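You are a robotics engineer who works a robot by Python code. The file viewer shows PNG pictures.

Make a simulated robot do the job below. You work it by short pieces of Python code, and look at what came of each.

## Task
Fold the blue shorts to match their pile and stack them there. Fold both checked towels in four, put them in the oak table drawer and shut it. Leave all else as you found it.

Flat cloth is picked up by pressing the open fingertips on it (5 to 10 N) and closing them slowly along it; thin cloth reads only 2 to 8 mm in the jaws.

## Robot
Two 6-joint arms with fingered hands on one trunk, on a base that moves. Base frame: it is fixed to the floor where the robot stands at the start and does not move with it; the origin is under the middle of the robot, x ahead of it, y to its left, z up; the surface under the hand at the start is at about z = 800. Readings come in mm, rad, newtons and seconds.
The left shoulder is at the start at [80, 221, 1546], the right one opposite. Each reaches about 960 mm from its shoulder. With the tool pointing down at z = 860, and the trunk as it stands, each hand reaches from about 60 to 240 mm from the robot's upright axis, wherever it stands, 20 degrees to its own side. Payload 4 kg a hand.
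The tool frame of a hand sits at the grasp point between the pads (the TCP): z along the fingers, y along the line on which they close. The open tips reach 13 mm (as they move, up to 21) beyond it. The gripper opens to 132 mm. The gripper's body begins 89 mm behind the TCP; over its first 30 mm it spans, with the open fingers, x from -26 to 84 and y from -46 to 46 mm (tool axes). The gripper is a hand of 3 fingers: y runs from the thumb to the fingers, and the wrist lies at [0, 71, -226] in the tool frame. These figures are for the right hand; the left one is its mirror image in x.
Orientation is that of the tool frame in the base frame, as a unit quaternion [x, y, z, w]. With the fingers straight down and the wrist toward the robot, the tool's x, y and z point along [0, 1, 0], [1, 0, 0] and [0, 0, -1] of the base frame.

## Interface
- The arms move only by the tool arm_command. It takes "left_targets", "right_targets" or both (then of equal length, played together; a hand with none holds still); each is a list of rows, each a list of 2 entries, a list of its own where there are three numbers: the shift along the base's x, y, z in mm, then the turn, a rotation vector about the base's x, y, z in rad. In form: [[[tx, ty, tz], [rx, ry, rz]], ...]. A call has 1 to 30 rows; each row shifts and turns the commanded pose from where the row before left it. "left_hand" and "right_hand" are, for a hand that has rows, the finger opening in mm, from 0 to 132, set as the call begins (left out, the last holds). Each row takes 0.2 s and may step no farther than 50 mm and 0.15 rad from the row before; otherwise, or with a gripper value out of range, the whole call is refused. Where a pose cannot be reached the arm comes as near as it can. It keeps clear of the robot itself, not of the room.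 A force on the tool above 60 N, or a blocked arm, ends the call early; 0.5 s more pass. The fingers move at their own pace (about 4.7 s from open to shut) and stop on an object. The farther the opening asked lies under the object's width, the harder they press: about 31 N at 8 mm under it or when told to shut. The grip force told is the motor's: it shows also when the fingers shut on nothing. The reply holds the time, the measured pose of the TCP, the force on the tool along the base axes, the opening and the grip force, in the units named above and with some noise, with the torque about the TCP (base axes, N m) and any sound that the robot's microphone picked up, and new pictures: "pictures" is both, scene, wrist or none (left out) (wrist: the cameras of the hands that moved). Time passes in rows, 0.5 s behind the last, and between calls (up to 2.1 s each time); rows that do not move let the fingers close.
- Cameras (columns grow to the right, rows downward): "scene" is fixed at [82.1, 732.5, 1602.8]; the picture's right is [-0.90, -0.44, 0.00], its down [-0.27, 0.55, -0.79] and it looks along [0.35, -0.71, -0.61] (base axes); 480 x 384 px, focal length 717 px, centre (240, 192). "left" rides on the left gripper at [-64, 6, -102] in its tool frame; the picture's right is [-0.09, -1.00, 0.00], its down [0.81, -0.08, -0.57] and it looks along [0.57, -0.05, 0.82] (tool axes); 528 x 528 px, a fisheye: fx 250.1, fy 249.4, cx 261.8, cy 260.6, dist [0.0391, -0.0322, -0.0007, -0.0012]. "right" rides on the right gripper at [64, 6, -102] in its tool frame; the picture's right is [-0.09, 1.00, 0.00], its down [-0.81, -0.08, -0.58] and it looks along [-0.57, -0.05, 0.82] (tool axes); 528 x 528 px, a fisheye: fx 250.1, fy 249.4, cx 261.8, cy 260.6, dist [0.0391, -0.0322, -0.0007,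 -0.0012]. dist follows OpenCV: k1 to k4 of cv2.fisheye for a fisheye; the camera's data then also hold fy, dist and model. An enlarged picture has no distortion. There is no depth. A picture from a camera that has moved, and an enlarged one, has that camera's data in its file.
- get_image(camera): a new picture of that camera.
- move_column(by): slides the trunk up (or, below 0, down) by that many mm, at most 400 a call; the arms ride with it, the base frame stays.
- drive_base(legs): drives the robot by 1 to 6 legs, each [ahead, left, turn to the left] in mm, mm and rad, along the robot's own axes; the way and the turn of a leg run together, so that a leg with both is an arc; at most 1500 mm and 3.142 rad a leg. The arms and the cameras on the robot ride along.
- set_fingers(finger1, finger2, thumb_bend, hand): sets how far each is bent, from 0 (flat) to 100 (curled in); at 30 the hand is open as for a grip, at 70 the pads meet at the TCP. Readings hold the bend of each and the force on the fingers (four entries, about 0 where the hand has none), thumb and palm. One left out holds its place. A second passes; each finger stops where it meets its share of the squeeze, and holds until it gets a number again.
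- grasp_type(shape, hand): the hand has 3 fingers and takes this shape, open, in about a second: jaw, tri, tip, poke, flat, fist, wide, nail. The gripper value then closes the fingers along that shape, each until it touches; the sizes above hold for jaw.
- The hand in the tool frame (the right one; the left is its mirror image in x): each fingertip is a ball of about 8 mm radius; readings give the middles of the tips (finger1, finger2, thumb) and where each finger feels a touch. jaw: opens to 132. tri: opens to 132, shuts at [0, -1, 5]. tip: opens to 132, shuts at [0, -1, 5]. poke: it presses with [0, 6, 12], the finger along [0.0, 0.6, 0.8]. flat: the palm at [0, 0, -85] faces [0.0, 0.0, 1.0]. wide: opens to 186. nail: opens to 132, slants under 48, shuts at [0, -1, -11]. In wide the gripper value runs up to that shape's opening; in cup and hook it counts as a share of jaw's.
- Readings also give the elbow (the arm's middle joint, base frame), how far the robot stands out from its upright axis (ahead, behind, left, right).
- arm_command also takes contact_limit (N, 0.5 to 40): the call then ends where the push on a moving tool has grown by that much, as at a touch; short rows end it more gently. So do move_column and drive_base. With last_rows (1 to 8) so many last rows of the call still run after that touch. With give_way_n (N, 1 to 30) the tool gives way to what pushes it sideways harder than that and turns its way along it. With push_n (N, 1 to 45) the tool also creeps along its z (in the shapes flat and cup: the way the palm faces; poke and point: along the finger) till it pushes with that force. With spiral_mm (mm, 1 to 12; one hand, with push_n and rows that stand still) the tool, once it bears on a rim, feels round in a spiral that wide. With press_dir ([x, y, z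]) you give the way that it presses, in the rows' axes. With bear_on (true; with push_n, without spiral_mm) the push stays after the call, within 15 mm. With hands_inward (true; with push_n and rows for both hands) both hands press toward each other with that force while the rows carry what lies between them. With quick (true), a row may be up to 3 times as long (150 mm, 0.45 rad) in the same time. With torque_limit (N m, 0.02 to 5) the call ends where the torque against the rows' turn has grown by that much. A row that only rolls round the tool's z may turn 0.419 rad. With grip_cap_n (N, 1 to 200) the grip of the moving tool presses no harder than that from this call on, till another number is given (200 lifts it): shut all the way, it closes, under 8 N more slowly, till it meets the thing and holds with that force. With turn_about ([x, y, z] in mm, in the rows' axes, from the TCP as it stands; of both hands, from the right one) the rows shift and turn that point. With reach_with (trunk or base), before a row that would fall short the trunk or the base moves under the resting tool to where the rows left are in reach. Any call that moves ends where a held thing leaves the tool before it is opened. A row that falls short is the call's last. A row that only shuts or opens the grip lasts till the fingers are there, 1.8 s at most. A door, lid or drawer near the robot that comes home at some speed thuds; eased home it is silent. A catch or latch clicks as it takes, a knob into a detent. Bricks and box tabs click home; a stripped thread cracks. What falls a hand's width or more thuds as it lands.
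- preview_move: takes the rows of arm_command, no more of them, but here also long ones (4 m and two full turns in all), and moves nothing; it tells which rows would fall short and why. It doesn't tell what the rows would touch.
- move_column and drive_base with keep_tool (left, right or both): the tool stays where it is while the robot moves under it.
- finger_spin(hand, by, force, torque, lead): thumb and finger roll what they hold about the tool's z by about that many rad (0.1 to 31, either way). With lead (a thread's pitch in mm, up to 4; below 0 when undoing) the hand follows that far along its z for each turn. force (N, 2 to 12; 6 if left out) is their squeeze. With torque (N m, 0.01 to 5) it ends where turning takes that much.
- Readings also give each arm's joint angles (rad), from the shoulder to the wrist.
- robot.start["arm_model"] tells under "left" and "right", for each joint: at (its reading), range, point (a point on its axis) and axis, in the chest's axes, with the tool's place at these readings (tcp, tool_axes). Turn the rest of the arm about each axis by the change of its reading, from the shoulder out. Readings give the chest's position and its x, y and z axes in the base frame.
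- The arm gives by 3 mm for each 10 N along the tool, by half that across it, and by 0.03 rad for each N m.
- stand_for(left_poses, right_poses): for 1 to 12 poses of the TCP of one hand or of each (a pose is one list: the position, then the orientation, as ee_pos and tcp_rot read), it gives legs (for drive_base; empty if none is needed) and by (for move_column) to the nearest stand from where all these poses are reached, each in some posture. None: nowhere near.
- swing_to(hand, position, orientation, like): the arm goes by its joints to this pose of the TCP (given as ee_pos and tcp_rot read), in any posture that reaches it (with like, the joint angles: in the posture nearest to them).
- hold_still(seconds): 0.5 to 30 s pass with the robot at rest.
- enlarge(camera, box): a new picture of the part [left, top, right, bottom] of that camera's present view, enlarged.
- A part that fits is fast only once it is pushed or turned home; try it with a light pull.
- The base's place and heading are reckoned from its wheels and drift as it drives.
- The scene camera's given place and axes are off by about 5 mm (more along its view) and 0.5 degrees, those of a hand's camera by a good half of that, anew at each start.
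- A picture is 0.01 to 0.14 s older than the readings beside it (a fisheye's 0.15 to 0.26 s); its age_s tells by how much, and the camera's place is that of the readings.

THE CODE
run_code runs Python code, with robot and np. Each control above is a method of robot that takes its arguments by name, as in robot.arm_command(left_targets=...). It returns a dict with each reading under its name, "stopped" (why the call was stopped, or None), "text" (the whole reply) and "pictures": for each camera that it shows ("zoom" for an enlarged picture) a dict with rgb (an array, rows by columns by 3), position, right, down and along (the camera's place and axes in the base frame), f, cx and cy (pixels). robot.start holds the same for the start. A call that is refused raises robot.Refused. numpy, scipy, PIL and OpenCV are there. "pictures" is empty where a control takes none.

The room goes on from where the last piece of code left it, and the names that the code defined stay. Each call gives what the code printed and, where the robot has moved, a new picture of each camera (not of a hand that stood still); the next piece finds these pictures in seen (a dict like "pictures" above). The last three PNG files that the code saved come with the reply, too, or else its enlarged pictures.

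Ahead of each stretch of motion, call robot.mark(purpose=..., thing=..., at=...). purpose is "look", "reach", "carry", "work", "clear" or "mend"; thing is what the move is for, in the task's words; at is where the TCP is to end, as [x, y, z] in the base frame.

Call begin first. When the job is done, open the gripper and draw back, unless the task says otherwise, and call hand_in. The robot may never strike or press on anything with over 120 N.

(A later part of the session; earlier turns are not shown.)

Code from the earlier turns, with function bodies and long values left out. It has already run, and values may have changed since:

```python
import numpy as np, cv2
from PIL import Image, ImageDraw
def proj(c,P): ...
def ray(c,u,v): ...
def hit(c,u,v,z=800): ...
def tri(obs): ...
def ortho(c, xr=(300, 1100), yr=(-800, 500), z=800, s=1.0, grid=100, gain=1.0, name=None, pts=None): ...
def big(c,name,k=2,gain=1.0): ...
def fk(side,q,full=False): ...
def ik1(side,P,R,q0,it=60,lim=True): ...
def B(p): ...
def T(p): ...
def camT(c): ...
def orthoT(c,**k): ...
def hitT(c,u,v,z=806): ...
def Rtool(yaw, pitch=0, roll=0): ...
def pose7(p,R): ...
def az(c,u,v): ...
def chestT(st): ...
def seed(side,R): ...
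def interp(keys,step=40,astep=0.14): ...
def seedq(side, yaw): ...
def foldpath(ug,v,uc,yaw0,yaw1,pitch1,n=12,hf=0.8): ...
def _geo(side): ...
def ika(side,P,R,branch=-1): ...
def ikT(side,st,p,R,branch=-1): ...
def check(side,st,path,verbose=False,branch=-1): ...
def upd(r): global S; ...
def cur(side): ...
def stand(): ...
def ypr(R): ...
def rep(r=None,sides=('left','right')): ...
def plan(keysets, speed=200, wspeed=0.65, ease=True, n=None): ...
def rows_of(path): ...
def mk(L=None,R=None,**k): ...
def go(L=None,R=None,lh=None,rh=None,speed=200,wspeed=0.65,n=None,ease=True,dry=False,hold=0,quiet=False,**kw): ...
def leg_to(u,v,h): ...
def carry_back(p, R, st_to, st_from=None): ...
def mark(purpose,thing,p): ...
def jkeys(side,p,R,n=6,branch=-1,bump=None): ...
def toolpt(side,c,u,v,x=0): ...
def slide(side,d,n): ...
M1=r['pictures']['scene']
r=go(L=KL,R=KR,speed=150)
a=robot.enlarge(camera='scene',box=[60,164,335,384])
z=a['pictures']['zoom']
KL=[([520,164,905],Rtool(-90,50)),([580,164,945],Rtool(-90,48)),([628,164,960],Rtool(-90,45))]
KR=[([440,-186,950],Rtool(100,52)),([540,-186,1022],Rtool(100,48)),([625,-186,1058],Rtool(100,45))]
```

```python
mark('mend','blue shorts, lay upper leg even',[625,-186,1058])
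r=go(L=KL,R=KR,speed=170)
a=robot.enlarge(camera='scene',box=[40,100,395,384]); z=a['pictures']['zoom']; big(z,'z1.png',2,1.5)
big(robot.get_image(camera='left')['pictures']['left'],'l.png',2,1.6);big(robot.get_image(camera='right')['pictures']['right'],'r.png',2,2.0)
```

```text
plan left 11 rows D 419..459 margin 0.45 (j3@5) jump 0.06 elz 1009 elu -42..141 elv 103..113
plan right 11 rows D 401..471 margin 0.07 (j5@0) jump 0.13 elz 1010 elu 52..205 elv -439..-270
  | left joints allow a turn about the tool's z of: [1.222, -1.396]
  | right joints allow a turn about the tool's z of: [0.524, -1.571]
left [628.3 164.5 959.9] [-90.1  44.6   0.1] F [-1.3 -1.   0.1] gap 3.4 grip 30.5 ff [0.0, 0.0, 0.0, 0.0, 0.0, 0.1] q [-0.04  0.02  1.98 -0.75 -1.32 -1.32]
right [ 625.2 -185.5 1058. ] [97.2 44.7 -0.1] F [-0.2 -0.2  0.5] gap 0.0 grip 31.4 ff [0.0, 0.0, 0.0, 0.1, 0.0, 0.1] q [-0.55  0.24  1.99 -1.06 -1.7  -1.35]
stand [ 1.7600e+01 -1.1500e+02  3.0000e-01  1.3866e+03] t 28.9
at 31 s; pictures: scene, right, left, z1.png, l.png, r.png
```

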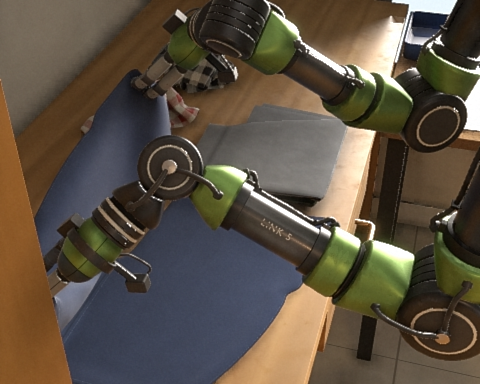

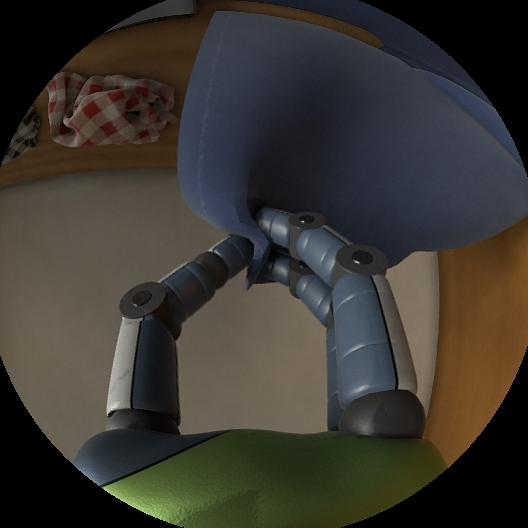

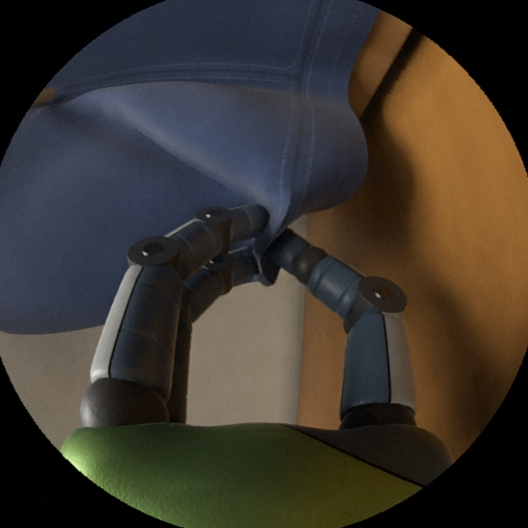

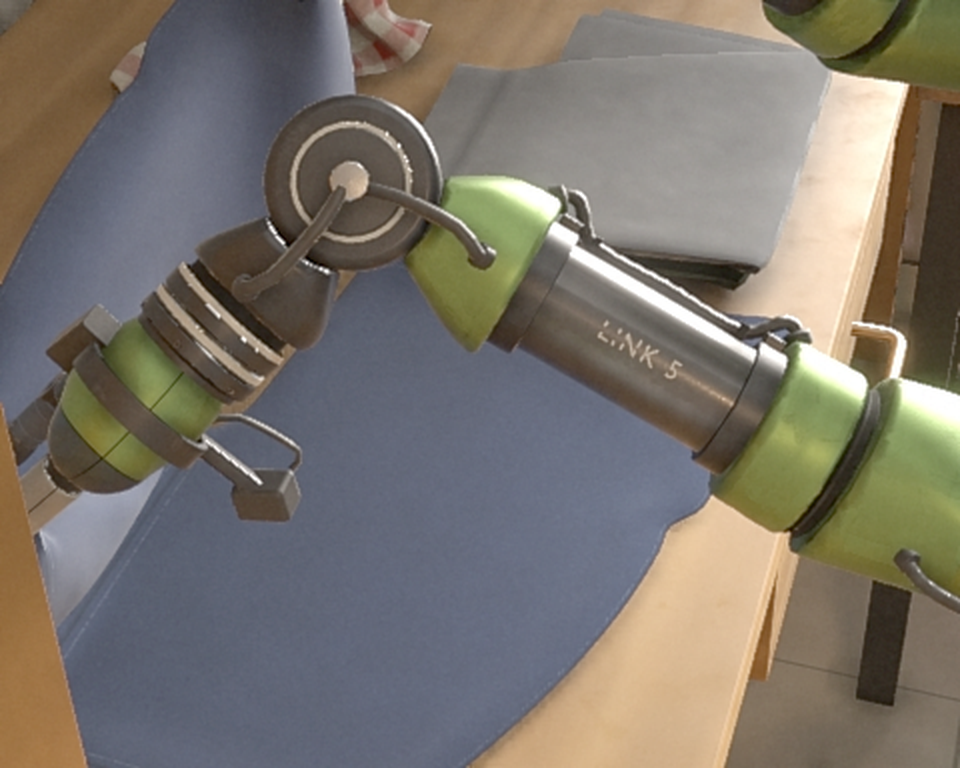

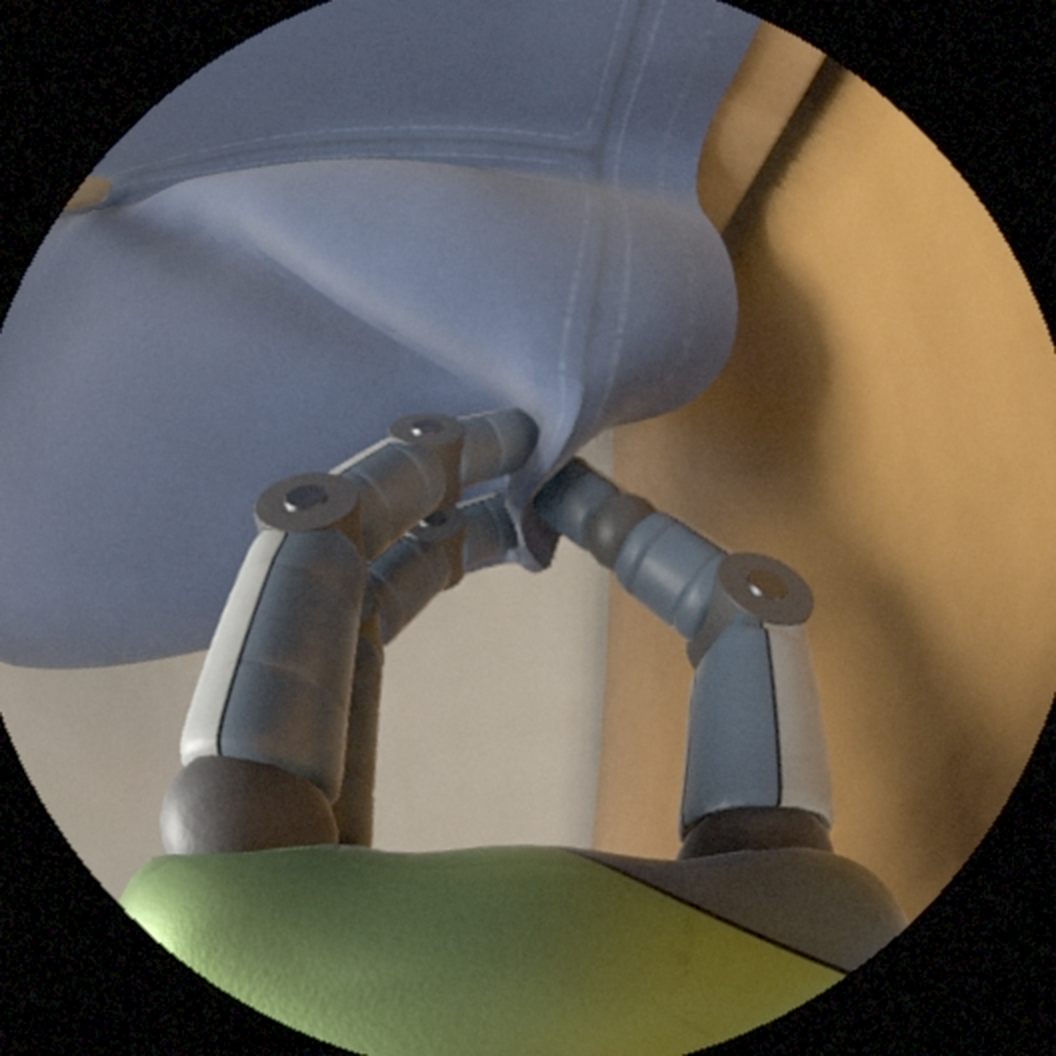

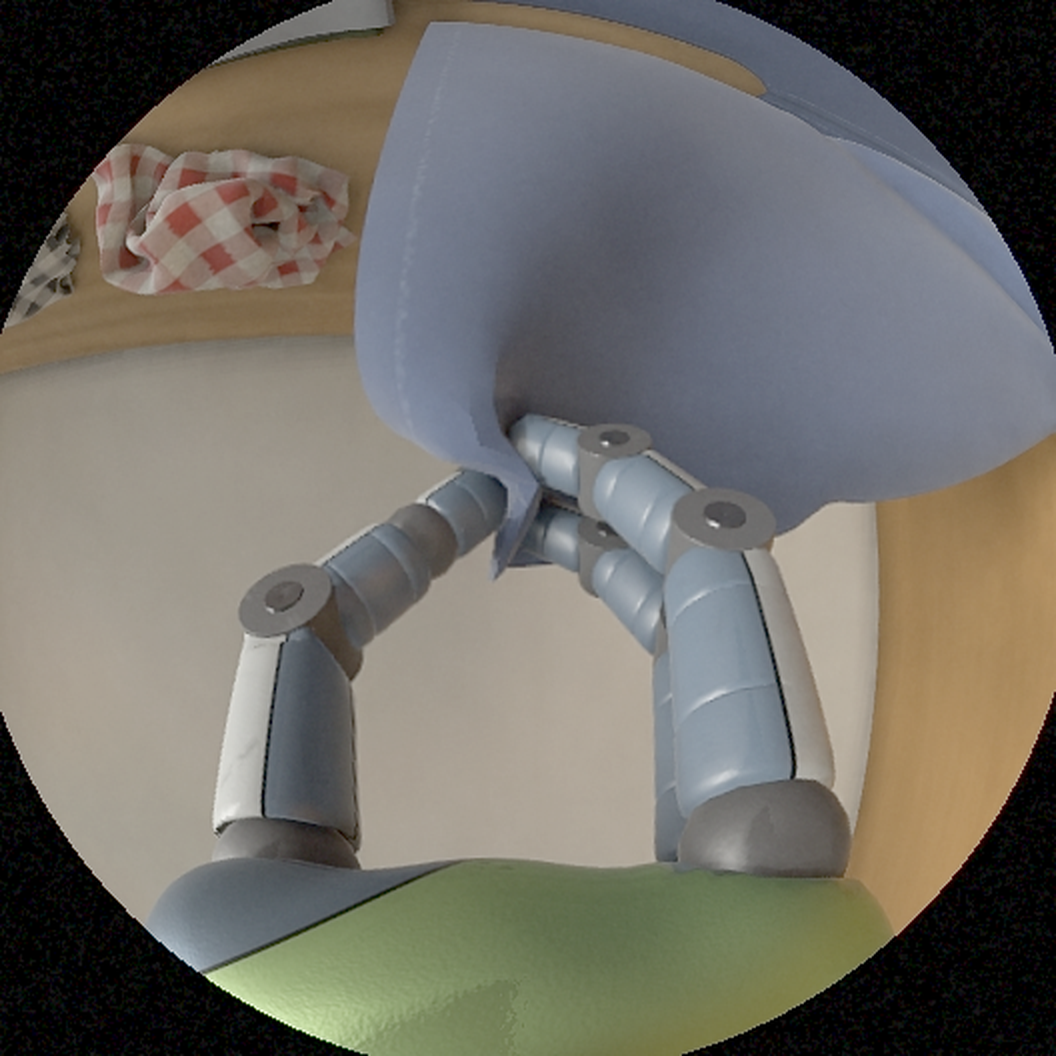

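```python
c=robot.get_image(camera='right')['pictures']['right']
print(T(c['position']))
for zz in [803,815,830,845]: print(zz,np.round(hitT(c,431/2,22/2,zz)),np.round(hitT(c,650/2,62/2,zz)),np.round(hitT(c,766/2,92/2,zz)))
c=robot.get_image(camera='left')['pictures']['left']
for zz in [803,815]: print('seam',np.round(hitT(c,600/2,142/2,zz)),np.round(hitT(c,110/2,188/2,zz)))
```

```text
[ 508.65691269 -190.36332412 1084.5       ]
803 [ 628. -248.  803.] [ 643. -131.  803.] [642. -61. 803.]
815 [ 622. -246.  815.] [ 638. -133.  815.] [636. -67. 815.]
830 [ 616. -243.  830.] [ 630. -137.  830.] [629. -74. 830.]
845 [ 610. -240.  845.] [ 623. -140.  845.] [622. -81. 845.]
seam [644. 189. 803.] [645. -57. 803.]
seam [635. 187. 815.] [636. -43. 815.]
at 31 s; pictures: none, as the robot has not moved
```

```python
mark('work','blue shorts, fold leg onto leg',[408,-187,850])
KL=[([606,164,948],Rtool(-90,47)),([575,165,924],Rtool(-90,50)),([541,166,888],Rtool(-90,54)),([514,167,846],Rtool(-90,57))]
KR=[([594,-186,1038],Rtool(100,48)),([542,-186,990],Rtool(100,52)),([472,-187,922],Rtool(99,57)),([410,-188,850],Rtool(98,62))]
r=go(L=KL,R=KR,speed=150)
a=robot.enlarge(camera='scene',box=[60,164,335,384]); z=a['pictures']['zoom']; big(z,'z1.png',2,1.5)
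orthoT(z,xr=(280,750),yr=(-320,260),z=806,s=1.8,name='o1.png',gain=1.5,grid=50)
```

```text
plan left 12 rows D 441..476 margin 0.53 (j3@4) jump 0.07 elz 1009 elu -14..143 elv 103..109
plan right 12 rows D 432..502 margin 0.22 (j5@12) jump 0.12 elz 1009 elu 52..206 elv -419..-270
  | left joints allow a turn about the tool's z of: [0.873, -4.363]
  | right joints allow a turn about the tool's z of: [3.316, -2.618]
left [513.7 166.2 845.9] [-89.9  57.4  -0. ] F [-2.3 -2.9  0.9] gap 3.4 grip 30.7 ff [0.0, 0.0, 0.0, 0.1, 0.1, 0.0] q [-0.04 -0.4   1.91 -1.06 -0.87 -0.68]
right [ 409.4 -188.4  850. ] [94.  62.2  0.9] F [1.2 2.5 1.6] gap 0.0 grip 30.7 ff [0.0, 0.0, 0.0, 0.0, 0.0, 0.0] q [-1.11 -0.35  1.82 -1.25 -1.79 -0.24]
stand [ 1.7600e+01 -1.1500e+02  3.0000e-01  1.3866e+03] t 33.6
at 34 s; pictures: scene, right, left, z1.png, o1.png
```

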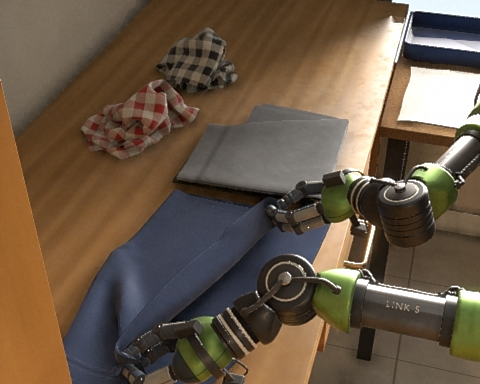

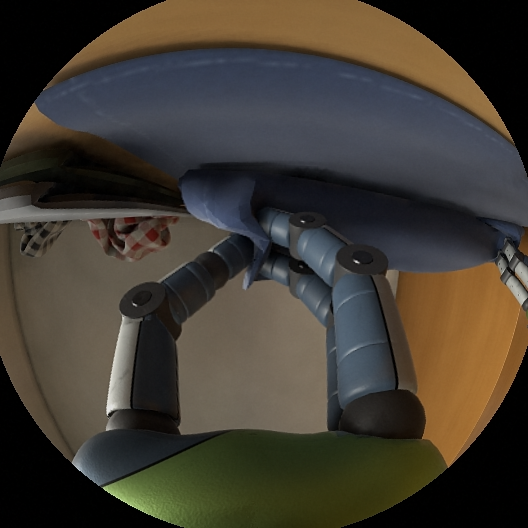

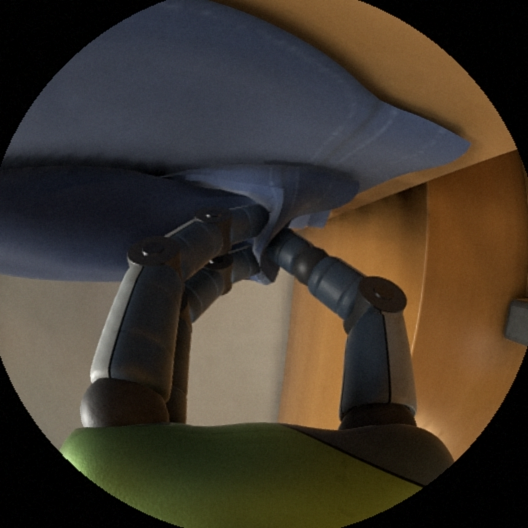

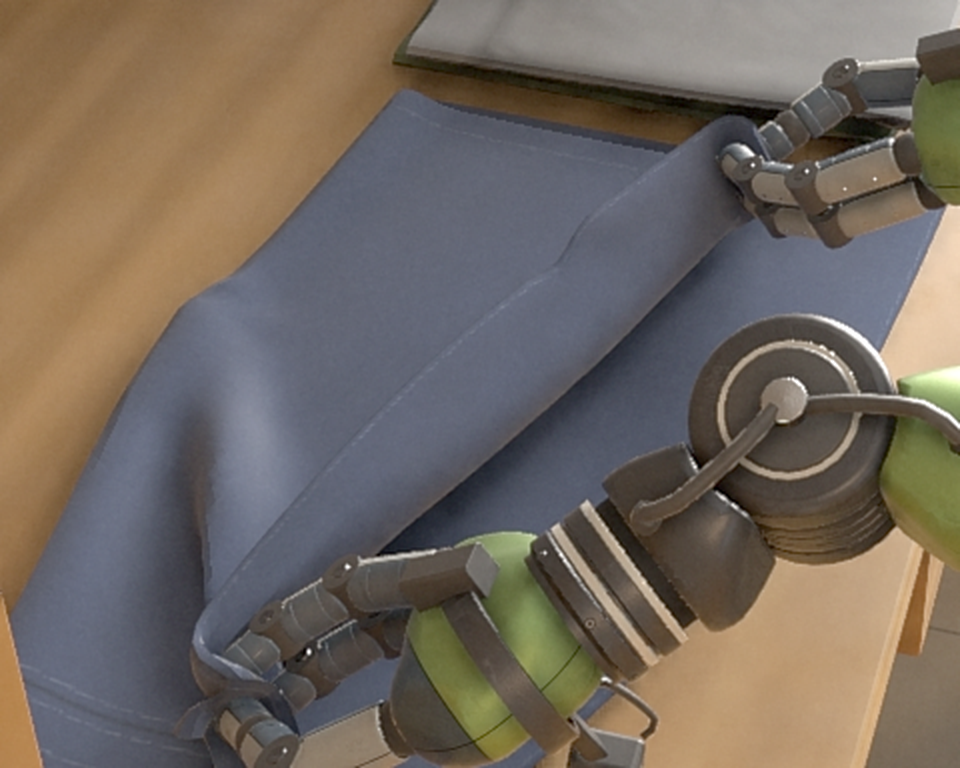

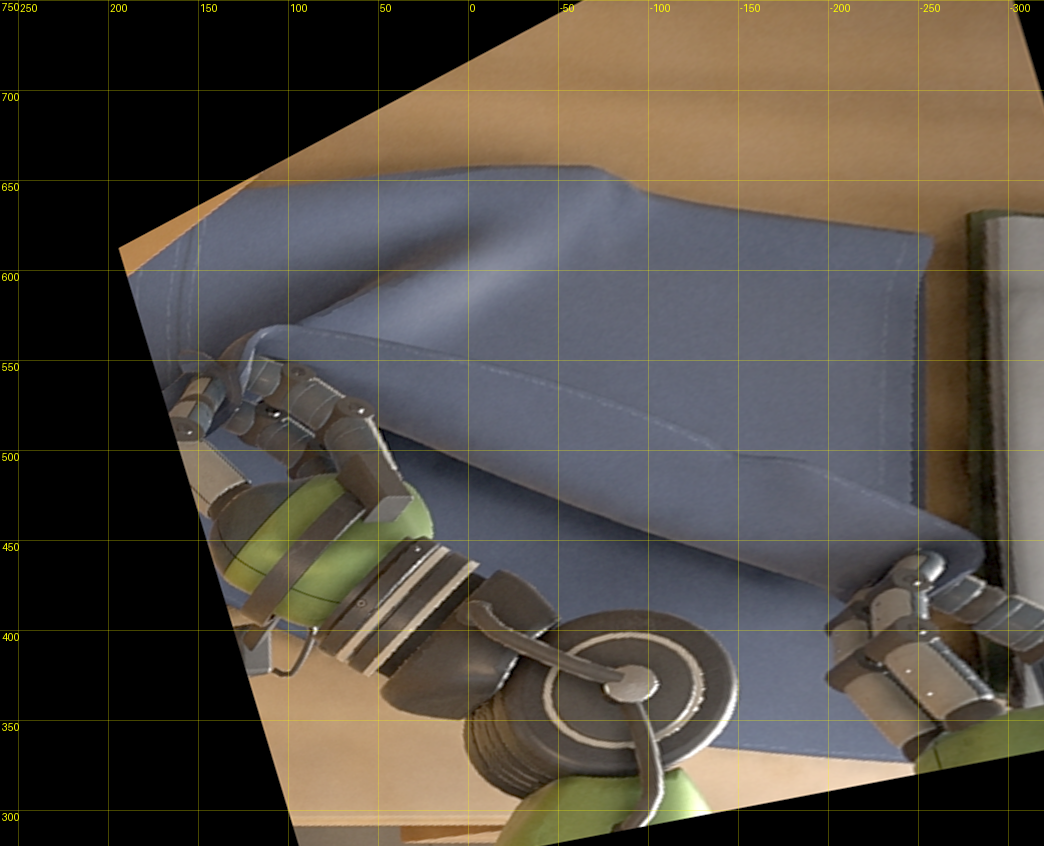

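```python
mark('clear','blue shorts',[330,-188,900])
KL=[([508,166,846],None),([470,164,862],None),([425,160,905],Rtool(-90,50))]
KR=[([404,-188,850],None),([365,-188,862],None),([340,-195,915],Rtool(98,50))]
r=go(L=KL[:1],R=KR[:1],lh=40,rh=40,n=4,ease=False)
r=go(L=KL[1:],R=KR[1:],speed=120)
a=robot.enlarge(camera='scene',box=[60,164,335,384]); z=a['pictures']['zoom']; big(z,'z1.png',2,1.5)
orthoT(z,xr=(280,750),yr=(-320,260),z=806,s=1.8,name='o1.png',gain=1.5,grid=50)
```

```text
plan left 4 rows D 474..477 margin 0.65 (j3@4) jump 0.00 elz 1026 elu -20..-14 elv 109..110
plan right 4 rows D 500..501 margin 0.21 (j5@4) jump 0.01 elz 1021 elu 55..56 elv -424..-421
  | left joints allow a turn about the tool's z of: [0.873, -4.189]
  | right joints allow a turn about the tool's z of: [3.316, -2.618]
left [509.3 166.9 845.8] [-89.8  57.4   0.3] F [-0.8 -0.4  0.7] gap 29.6 grip 0.7 ff [0.1, 0.0, 0.0, 0.1, 0.1, 0.1] q [-0.04 -0.41  1.92 -1.06 -0.88 -0.68]
right [ 404.5 -188.1  849.2] [93.9 61.9  0.6] F [ 0.  -0.5  0.5] gap 40.5 grip 0.1 ff [0.0, 0.0, 0.0, 0.0, 0.0, 0.0] q [-1.13 -0.36  1.82 -1.24 -1.81 -0.23]
stand [ 1.7600e+01 -1.1500e+02  3.0000e-01  1.3866e+03] t 35.8
plan left 6 rows D 371..475 margin 0.29 (j3@6) jump 0.09 elz 1027 elu -90..-18 elv 109..123
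plan right 6 rows D 400..501 margin -0.07 (j5@6) jump 0.12 elz 1022 elu 56..66 elv -455..-423
  | right hand out of reach, approached as far as the arm can: row 4 (row 4: joint 5 at its end (1 is at the shoulder); short by 7.0 mm and 0.017 rad)
  | left joints allow a turn about the tool's z of: [0.873, -1.571]
  | right joints allow a turn about the tool's z of: [0.0, -2.618]
left [444.9 162.2 879.8] [-90.   53.5  -0. ] F [-0.6 -0.1  0.5] gap 40.5 grip 0.0 ff [0.0, 0.1, 0.1, 0.0, 0.0, 0.0] q [-0.08 -0.58  2.15 -0.98 -0.97 -0.8 ]
right [ 352.9 -189.5  878.1] [94.5 57.5  0.4] F [-0.6  0.2  0.2] gap 40.5 grip 0.0 ff [0.0, 0.0, 0.0, 0.1, 0.0, 0.0] q [-1.3  -0.42  1.99 -1.19 -2.01 -0.31]
stand [ 1.7600e+01 -1.1500e+02  3.0000e-01  1.3866e+03] t 37.1
at 37 s; pictures: scene, right, left, z1.png, o1.png
```

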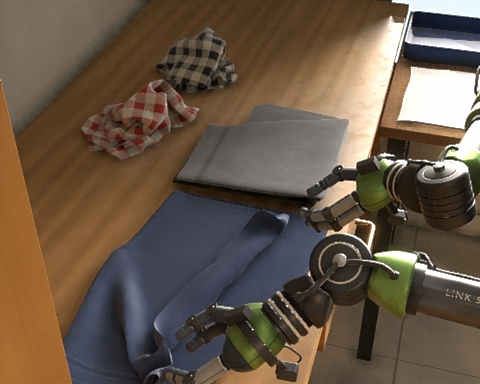

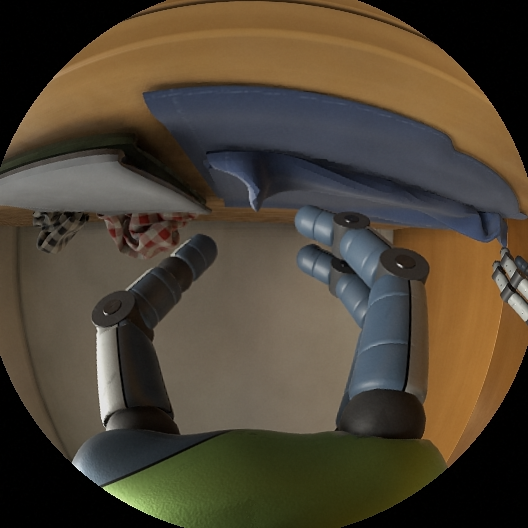

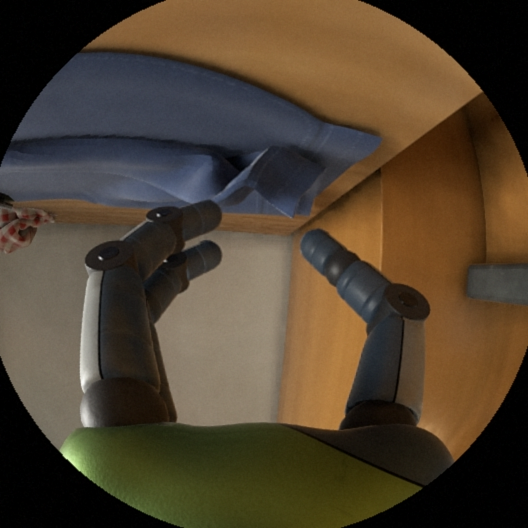

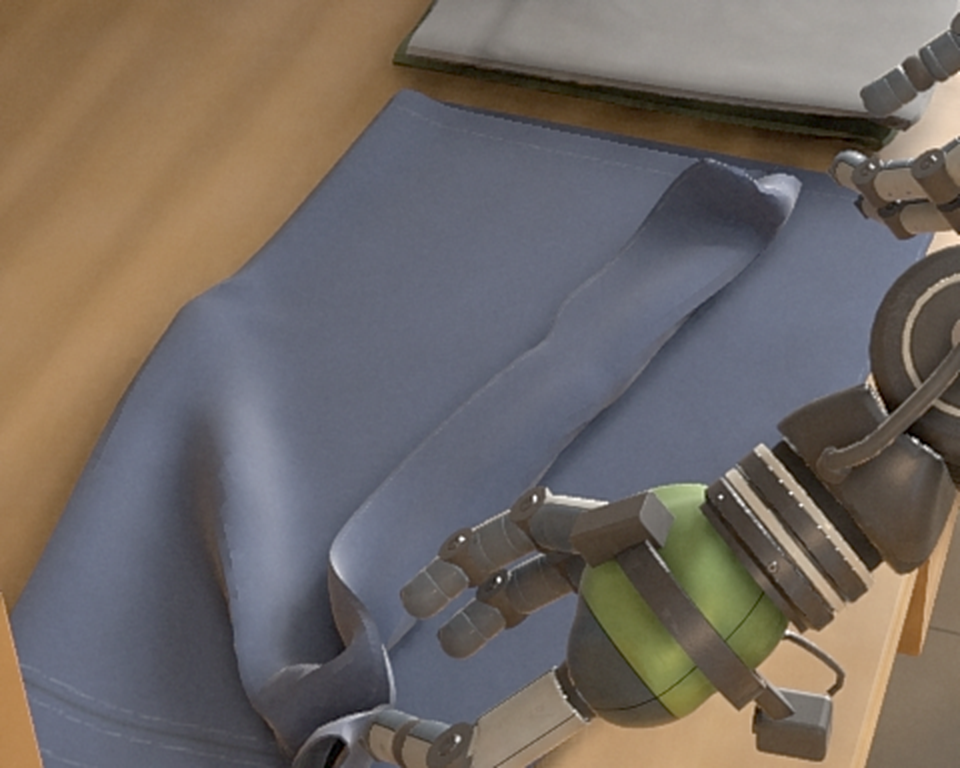

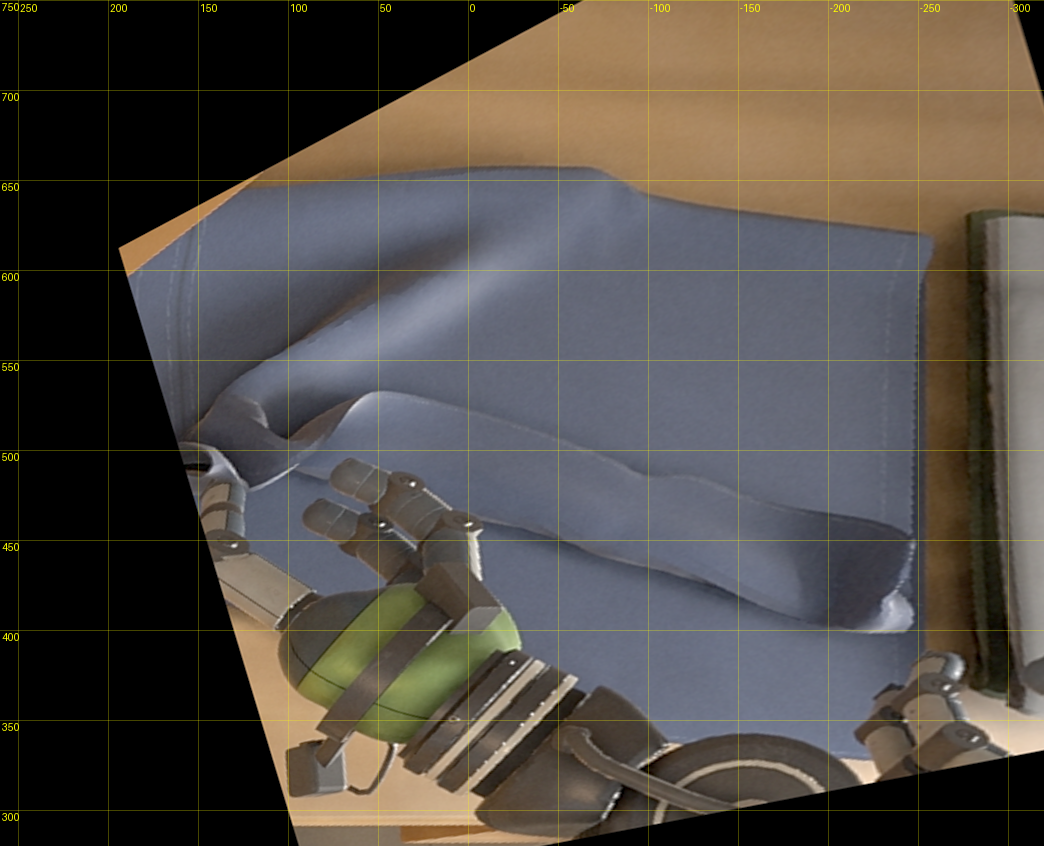

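```python
rep()
zs1=robot.enlarge(camera='scene',box=[230,190,310,254])['pictures']['zoom']
zs2=robot.enlarge(camera='scene',box=[110,304,210,384])['pictures']['zoom']
zr=robot.enlarge(camera='right',box=[180,120,320,240])['pictures']['zoom']
zl=robot.enlarge(camera='left',box=[180,110,360,240])['pictures']['zoom']
def g(c,gain,size): return np.array(Image.fromarray((255*(c['rgb']/255.)**(1/gain)).astype(np.uint8)).resize(size,Image.LANCZOS))
Image.fromarray(np.hstack([g(zs1,1.5,(720,576)),g(zs2,1.5,(720,576))])).save('z1.png')
big(zr,'z2.png',2,1.9); big(zl,'z3.png',2,1.7)
```

```text
left [444.9 162.2 879.8] [-90.   53.5  -0. ] F [-0.6 -0.1  0.5] gap 40.5 grip 0.0 ff [0.0, 0.1, 0.1, 0.0, 0.0, 0.0] q [-0.08 -0.58  2.15 -0.98 -0.97 -0.8 ]
right [ 352.9 -189.5  878.1] [94.5 57.5  0.4] F [-0.6  0.2  0.2] gap 40.5 grip 0.0 ff [0.0, 0.0, 0.0, 0.1, 0.0, 0.0] q [-1.3  -0.42  1.99 -1.19 -2.01 -0.31]
stand [ 1.7600e+01 -1.1500e+02  3.0000e-01  1.3866e+03] t 37.1
at 37 s; pictures: z1.png, z2.png, z3.png
```

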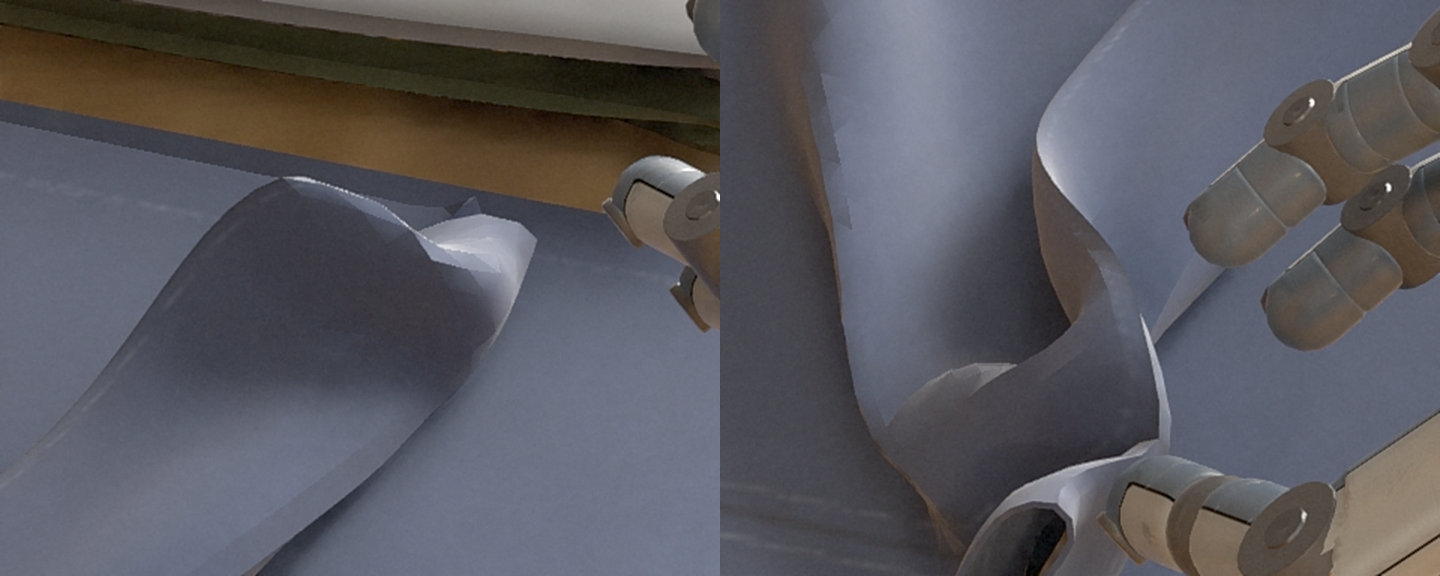

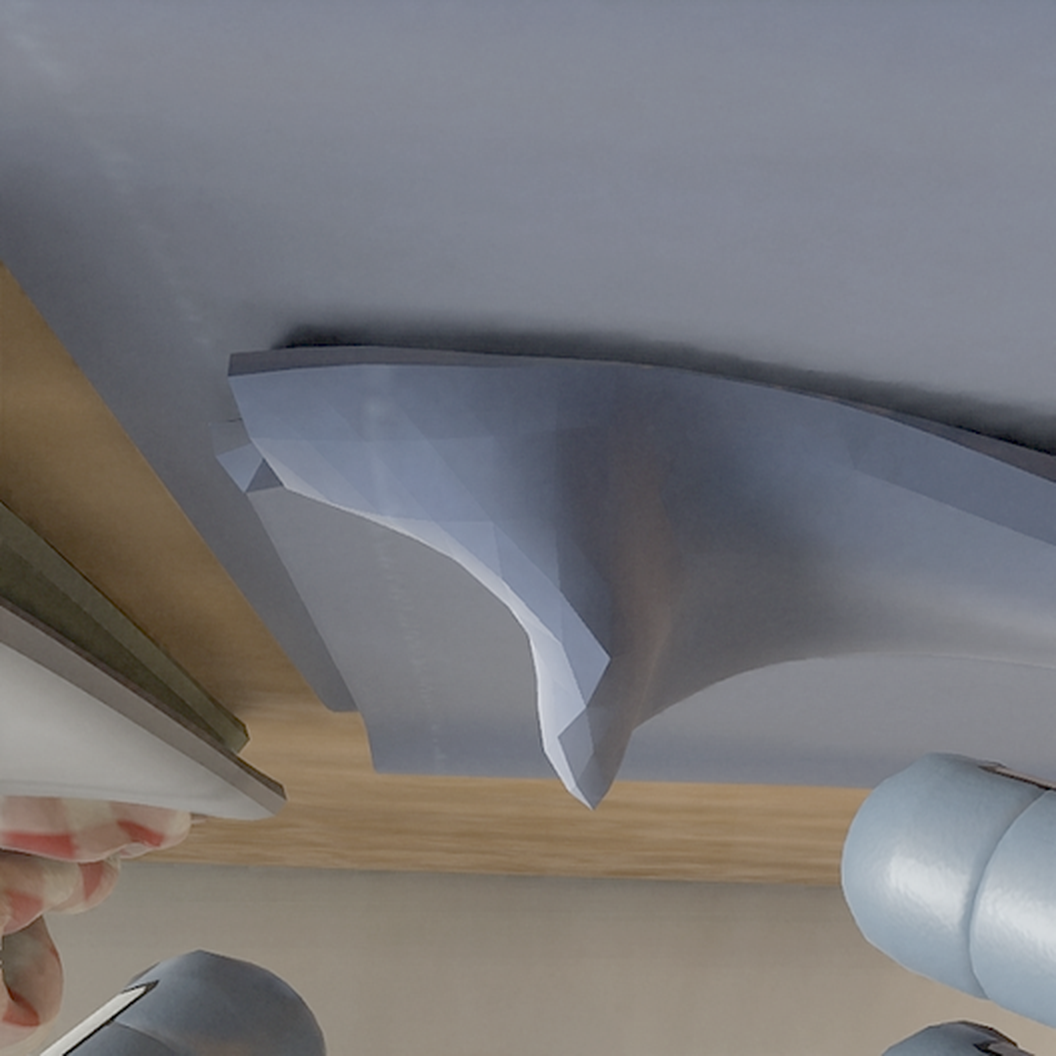

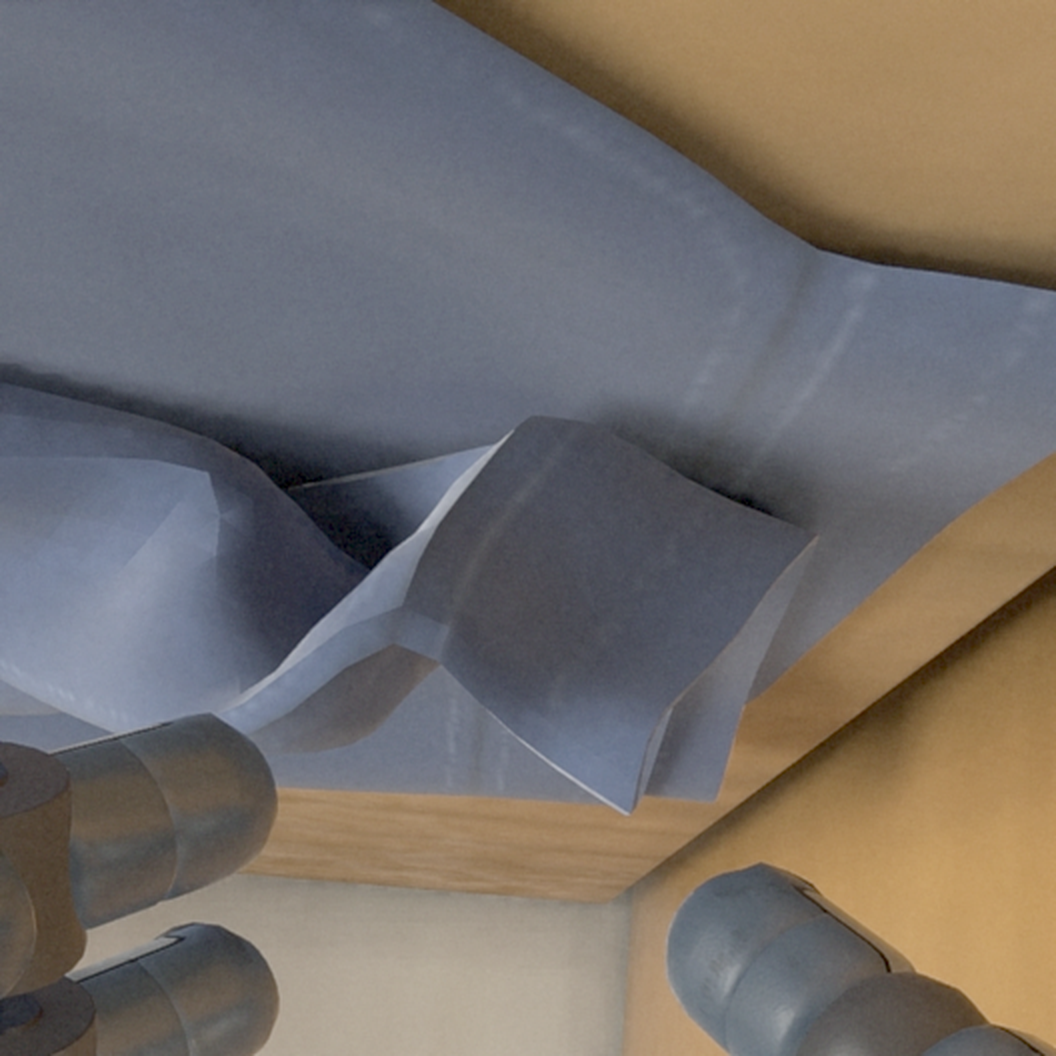

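```python
def triT(obs):
    p,res=tri(obs); return np.round(T(p),1),np.round(res,1)
print('hem tip',triT([(zs1,290/1.5,178/1.5),(zr,595/2,808/2)]))
print('hem fold end',triT([(zs1,537/1.5,237/1.5),(zr,230/2,372/2)]))
print('hem kink',triT([(zs1,432/1.5,260/1.5),(zr,608/2,660/2)]))
for cand in [(1010,485),(1075,510),(1160,445),(1068,515),(965,570)]:
    print('waist tip?',cand,triT([(zs2,(cand[0]-720)/1.5,cand[1]/1.5),(zl,632/2,812/2)]),'| band kink?',triT([(zs2,(cand[0]-720)/1.5,cand[1]/1.5),(zl,440/2,665/2)]))
zr2=robot.enlarge(camera='right',box=[440,170,528,270])['pictures']['zoom']; big(zr2,'z1.png',2,1.9)
zl2=robot.enlarge(camera='left',box=[0,110,200,250])['pictures']['zoom']; big(zl2,'z2.png',2,1.7)
print(np.round(hitT(zl,532/2,417/2,808)),np.round(hitT(zl,817/2,537/2,808)),T(zl['position']))
```

```text
hem tip (array([ 435.1, -192.2,  848.8]), array([1.7, 1.7]))
hem fold end (array([ 395.4, -229. ,  815. ]), array([1.8, 1.8]))
hem kink (array([ 407.2, -191.3,  837.2]), array([1.2, 1.2]))
waist tip? (1010, 485) (array([481. , 181.7, 858.9]), array([3.7, 3.7])) | band kink? (array([492. , 159.4, 835.6]), array([1., 1.]))
waist tip? (1075, 510) (array([468.6, 181.4, 859.9]), array([1.3, 1.3])) | band kink? (array([478.2, 161. , 838.6]), array([3.1, 3.1]))
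waist tip? (1160, 445) (array([454.5, 174.9, 866.6]), array([6.7, 6.7])) | band kink? (array([463.1, 156.4, 847.5]), array([2.9, 2.9]))
waist tip? (1068, 515) (array([469.8, 181.9, 859.4]), array([0.9, 0.9])) | band kink? (array([479.4, 161.3, 837.9]), array([3.5, 3.5]))
waist tip? (965, 570) (array([487.3, 188.4, 852.7]), array([3.5, 3.5])) | band kink? (array([498.5, 165.4, 828.4]), array([8.7, 8.7]))
[479. 168. 808.] [504. 213. 808.] [325.08809736 158.31619928 889.5       ]
at 37 s; pictures: z1.png, z2.png
```

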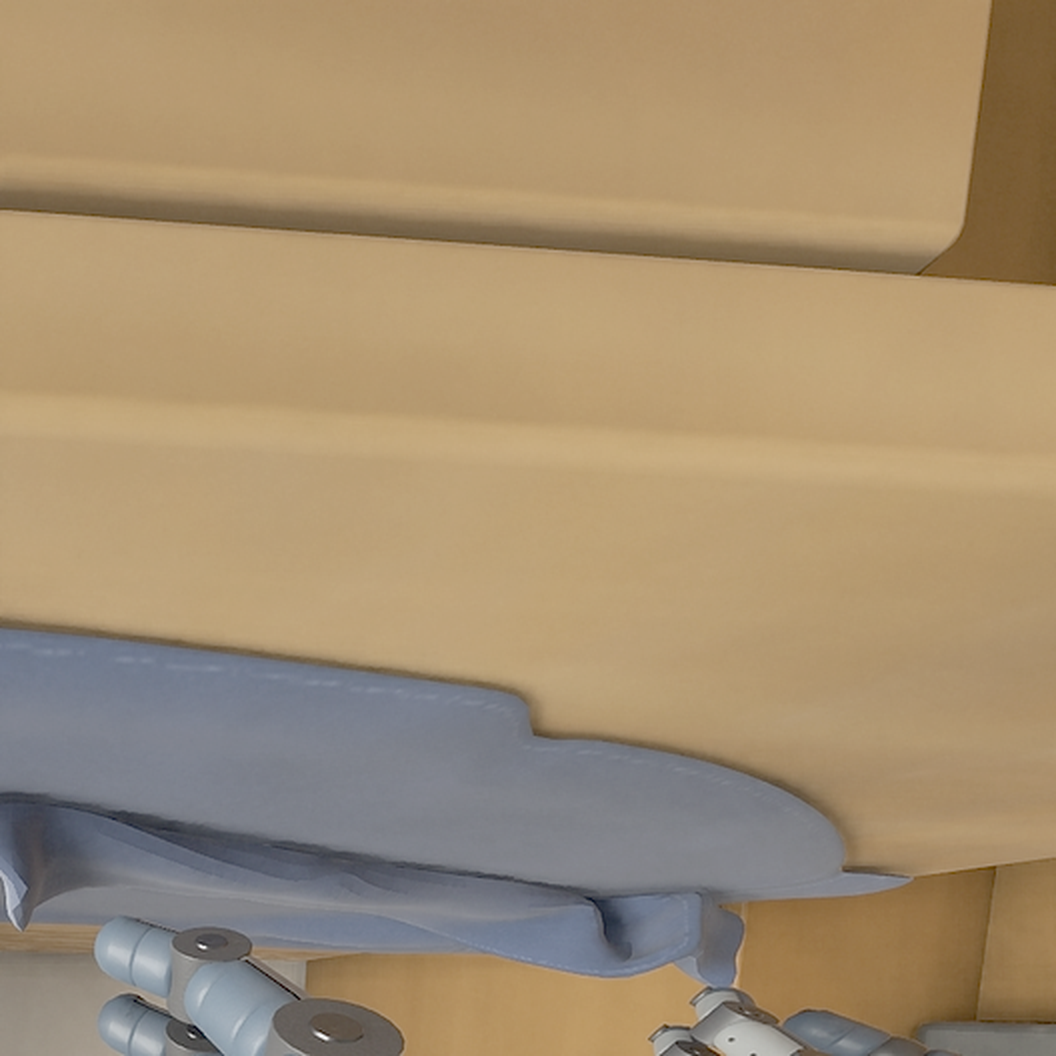

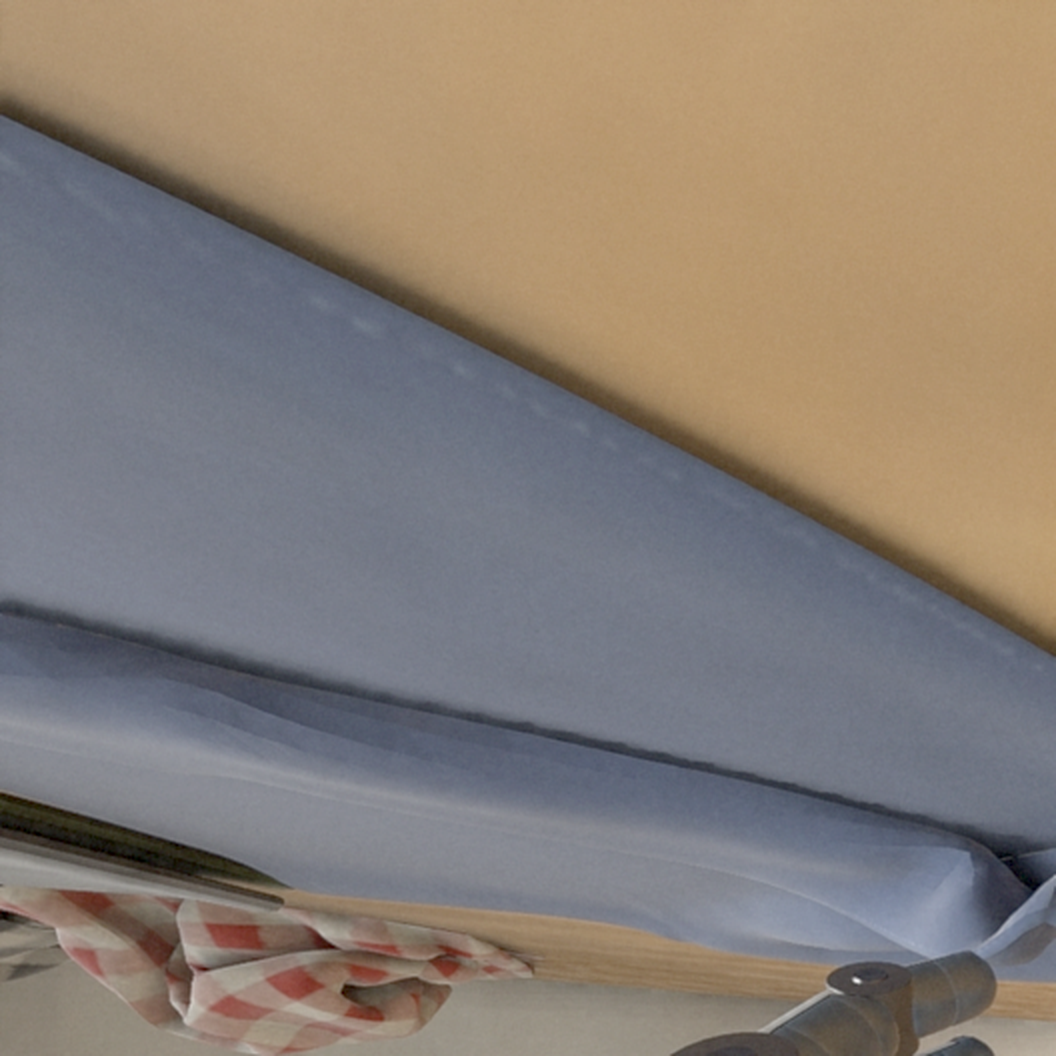

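```python
np.set_printoptions(suppress=True,linewidth=200)
gL=([479,182,847],Rtool(-35,18)); gR=([427,-192,840],Rtool(120,15))
aL=[([450,168,900],Rtool(-60,35)),([466,180,888],Rtool(-35,18))]; aR=[([390,-190,900],Rtool(108,35)),([416,-192,882],Rtool(120,15))]
P=go(L=aL+[gL],R=aR+[gR],dry=True)
fL=[gL,([474,198,868],Rtool(-32,25)),([468,212,856],Rtool(-30,32)),([465,221,831],Rtool(-30,38))]
fR=[gR,([415,-200,885],Rtool(150,20,5)),([375,-224,868],Rtool(178,28,10)),([343,-238,830],Rtool(190,35,12))]
P=plan({'left':fL,'right':fR})
print(check('left',stand(),P['left'],True)); print(check('right',stand(),P['right'],True))
```

```text
plan left 11 rows D 376..481 margin -0.15 (j5@9) jump 0.16 elz 1009 elu -77..128 elv 103..119
plan right 11 rows D 405..461 margin 0.00 (j5@0) jump 0.16 elz 1010 elu 49..76 elv -451..-355
left hand would fall short: row 9 (row 9: joint 5 at its end (1 is at the shoulder); short by 7.0 mm and 0.122 rad; the last pose is in reach with the trunk moved by 50.0 mm; with reach_with the robot looks for a place from which the rows are in reach)
left fingertips at the last pose, as now bent (base frame): [[464.0, 236.0, 847.0], [474.0, 258.0, 852.0], [419.0, 272.0, 836.0]]
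right fingertips at the last pose, as now bent (base frame): [[429.0, -105.0, 828.0], [446.0, -89.0, 834.0], [473.0, -141.0, 839.0]]
[479. 182. 847.] [ 0.09 -0.01  1.89 -0.47 -2.08 -0.84] D 482 e 0.2 el [ 129.  108. 1011.] wr [ 464.  141. 1079.]
[478. 184. 851.] [ 0.1  -0.02  1.91 -0.46 -2.08 -0.84] D 476 e 0.2 el [ 126.  108. 1011.] wr [ 461.  144. 1084.]
[477. 188. 859.] [ 0.12 -0.03  1.95 -0.45 -2.07 -0.83] D 466 e 0.2 el [ 121.  108. 1011.] wr [ 453.  148. 1091.]
[476. 192. 864.] [ 0.13 -0.05  1.98 -0.44 -2.06 -0.83] D 458 e 0.2 el [ 115.  108. 1010.] wr [ 446.  153. 1095.]
[475. 195. 867.] [ 0.15 -0.06  2.   -0.43 -2.04 -0.82] D 451 e 0.3 el [ 109.  107. 1010.] wr [ 438.  157. 1098.]
[474. 199. 868.] [ 0.16 -0.08  2.02 -0.41 -2.01 -0.81] D 446 e 0.3 el [ 102.  106. 1010.] wr [ 430.  162. 1097.]
[472. 203. 866.] [ 0.18 -0.1   2.03 -0.39 -1.98 -0.79] D 443 e 0.3 el [  94.  105. 1010.] wr [ 422.  166. 1094.]
[471. 206. 863.] [ 0.19 -0.13  2.04 -0.38 -1.94 -0.78] D 440 e 0.3 el [  86.  103. 1010.] wr [ 414.  170. 1090.]
[469. 210. 859.] [ 0.21 -0.15  2.05 -0.36 -1.89 -0.77] D 439 e 0.3 el [  77.  101. 1010.] wr [ 406.  174. 1084.]
[467. 214. 853.] [ 0.23 -0.18  2.05 -0.34 -1.82 -0.76] D 438 e 0.4 el [  67.   98. 1011.] wr [ 395.  178. 1075.]
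[466. 218. 839.] [ 0.26 -0.22  2.03 -0.32 -1.71 -0.74] D 443 e 0.4 el [  52.   93. 1013.] wr [ 381.  183. 1057.]
[465. 221. 831.] [ 0.27 -0.24  2.02 -0.31 -1.65 -0.73] D 447 e 0.5 el [  45.   91. 1013.] wr [ 374.  185. 1046.]
D 438..481 margin -0.07 (j5@0) jump 0.11 elz 1009 elu 45..128 elv 90..108
[ 427. -192.  840.] [-0.71 -0.18  1.97 -0.86 -1.69 -1.45] D 461 e 1.0 el [  76. -355. 1011.] wr [ 335. -132. 1048.]
[ 427. -192.  849.] [-0.71 -0.2   2.   -0.87 -1.66 -1.5 ] D 451 e 1.0 el [  71. -360. 1012.] wr [ 328. -136. 1056.]
[ 425. -193.  865.] [-0.72 -0.24  2.08 -0.87 -1.58 -1.6 ] D 431 e 1.0 el [  60. -370. 1013.] wr [ 315. -146. 1068.]
[ 422. -195.  876.] [-0.71 -0.28  2.14 -0.87 -1.5  -1.68] D 413 e 0.9 el [  47. -381. 1016.] wr [ 302. -158. 1076.]
[ 418. -198.  883.] [-0.71 -0.33  2.19 -0.85 -1.39 -1.76] D 398 e 0.9 el [  32. -393. 1020.] wr [ 289. -172. 1079.]
[ 413. -201.  885.] [-0.7  -0.39  2.22 -0.84 -1.27 -1.82] D 388 e 0.9 el [  16. -406. 1026.] wr [ 275. -186. 1076.]
[ 406. -206.  883.] [-0.7  -0.46  2.24 -0.86 -1.13 -1.84] D 383 e 0.9 el [  -4. -423. 1034.] wr [ 258. -201. 1066.]
[ 395. -212.  879.] [-0.69 -0.54  2.25 -0.89 -0.99 -1.86] D 379 e 0.9 el [ -26. -440. 1046.] wr [ 238. -219. 1055.]
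[ 383. -220.  873.] [-0.68 -0.62  2.25 -0.93 -0.82 -1.86] D 379 e 0.9 el [ -48. -455. 1060.] wr [ 219. -239. 1041.]
[ 370. -227.  864.] [-0.67 -0.7   2.23 -1.04 -0.67 -1.79] D 386 e 1.0 el [ -68. -469. 1075.] wr [ 198. -257. 1023.]
[ 353. -234.  843.] [-0.72 -0.76  2.15 -1.35 -0.58 -1.51] D 410 e 1.1 el [ -77. -490. 1090.] wr [ 171. -273.  989.]
[ 343. -238.  830.] [-0.75 -0.79  2.09 -1.54 -0.56 -1.34] D 426 e 1.2 el [ -77. -500. 1095.] wr [ 157. -281.  969.]
D 379..461 margin 0.31 (j5@0) jump 0.31 elz 1010 elu -76..76 elv -499..-355
at 37 s; pictures: scene
```

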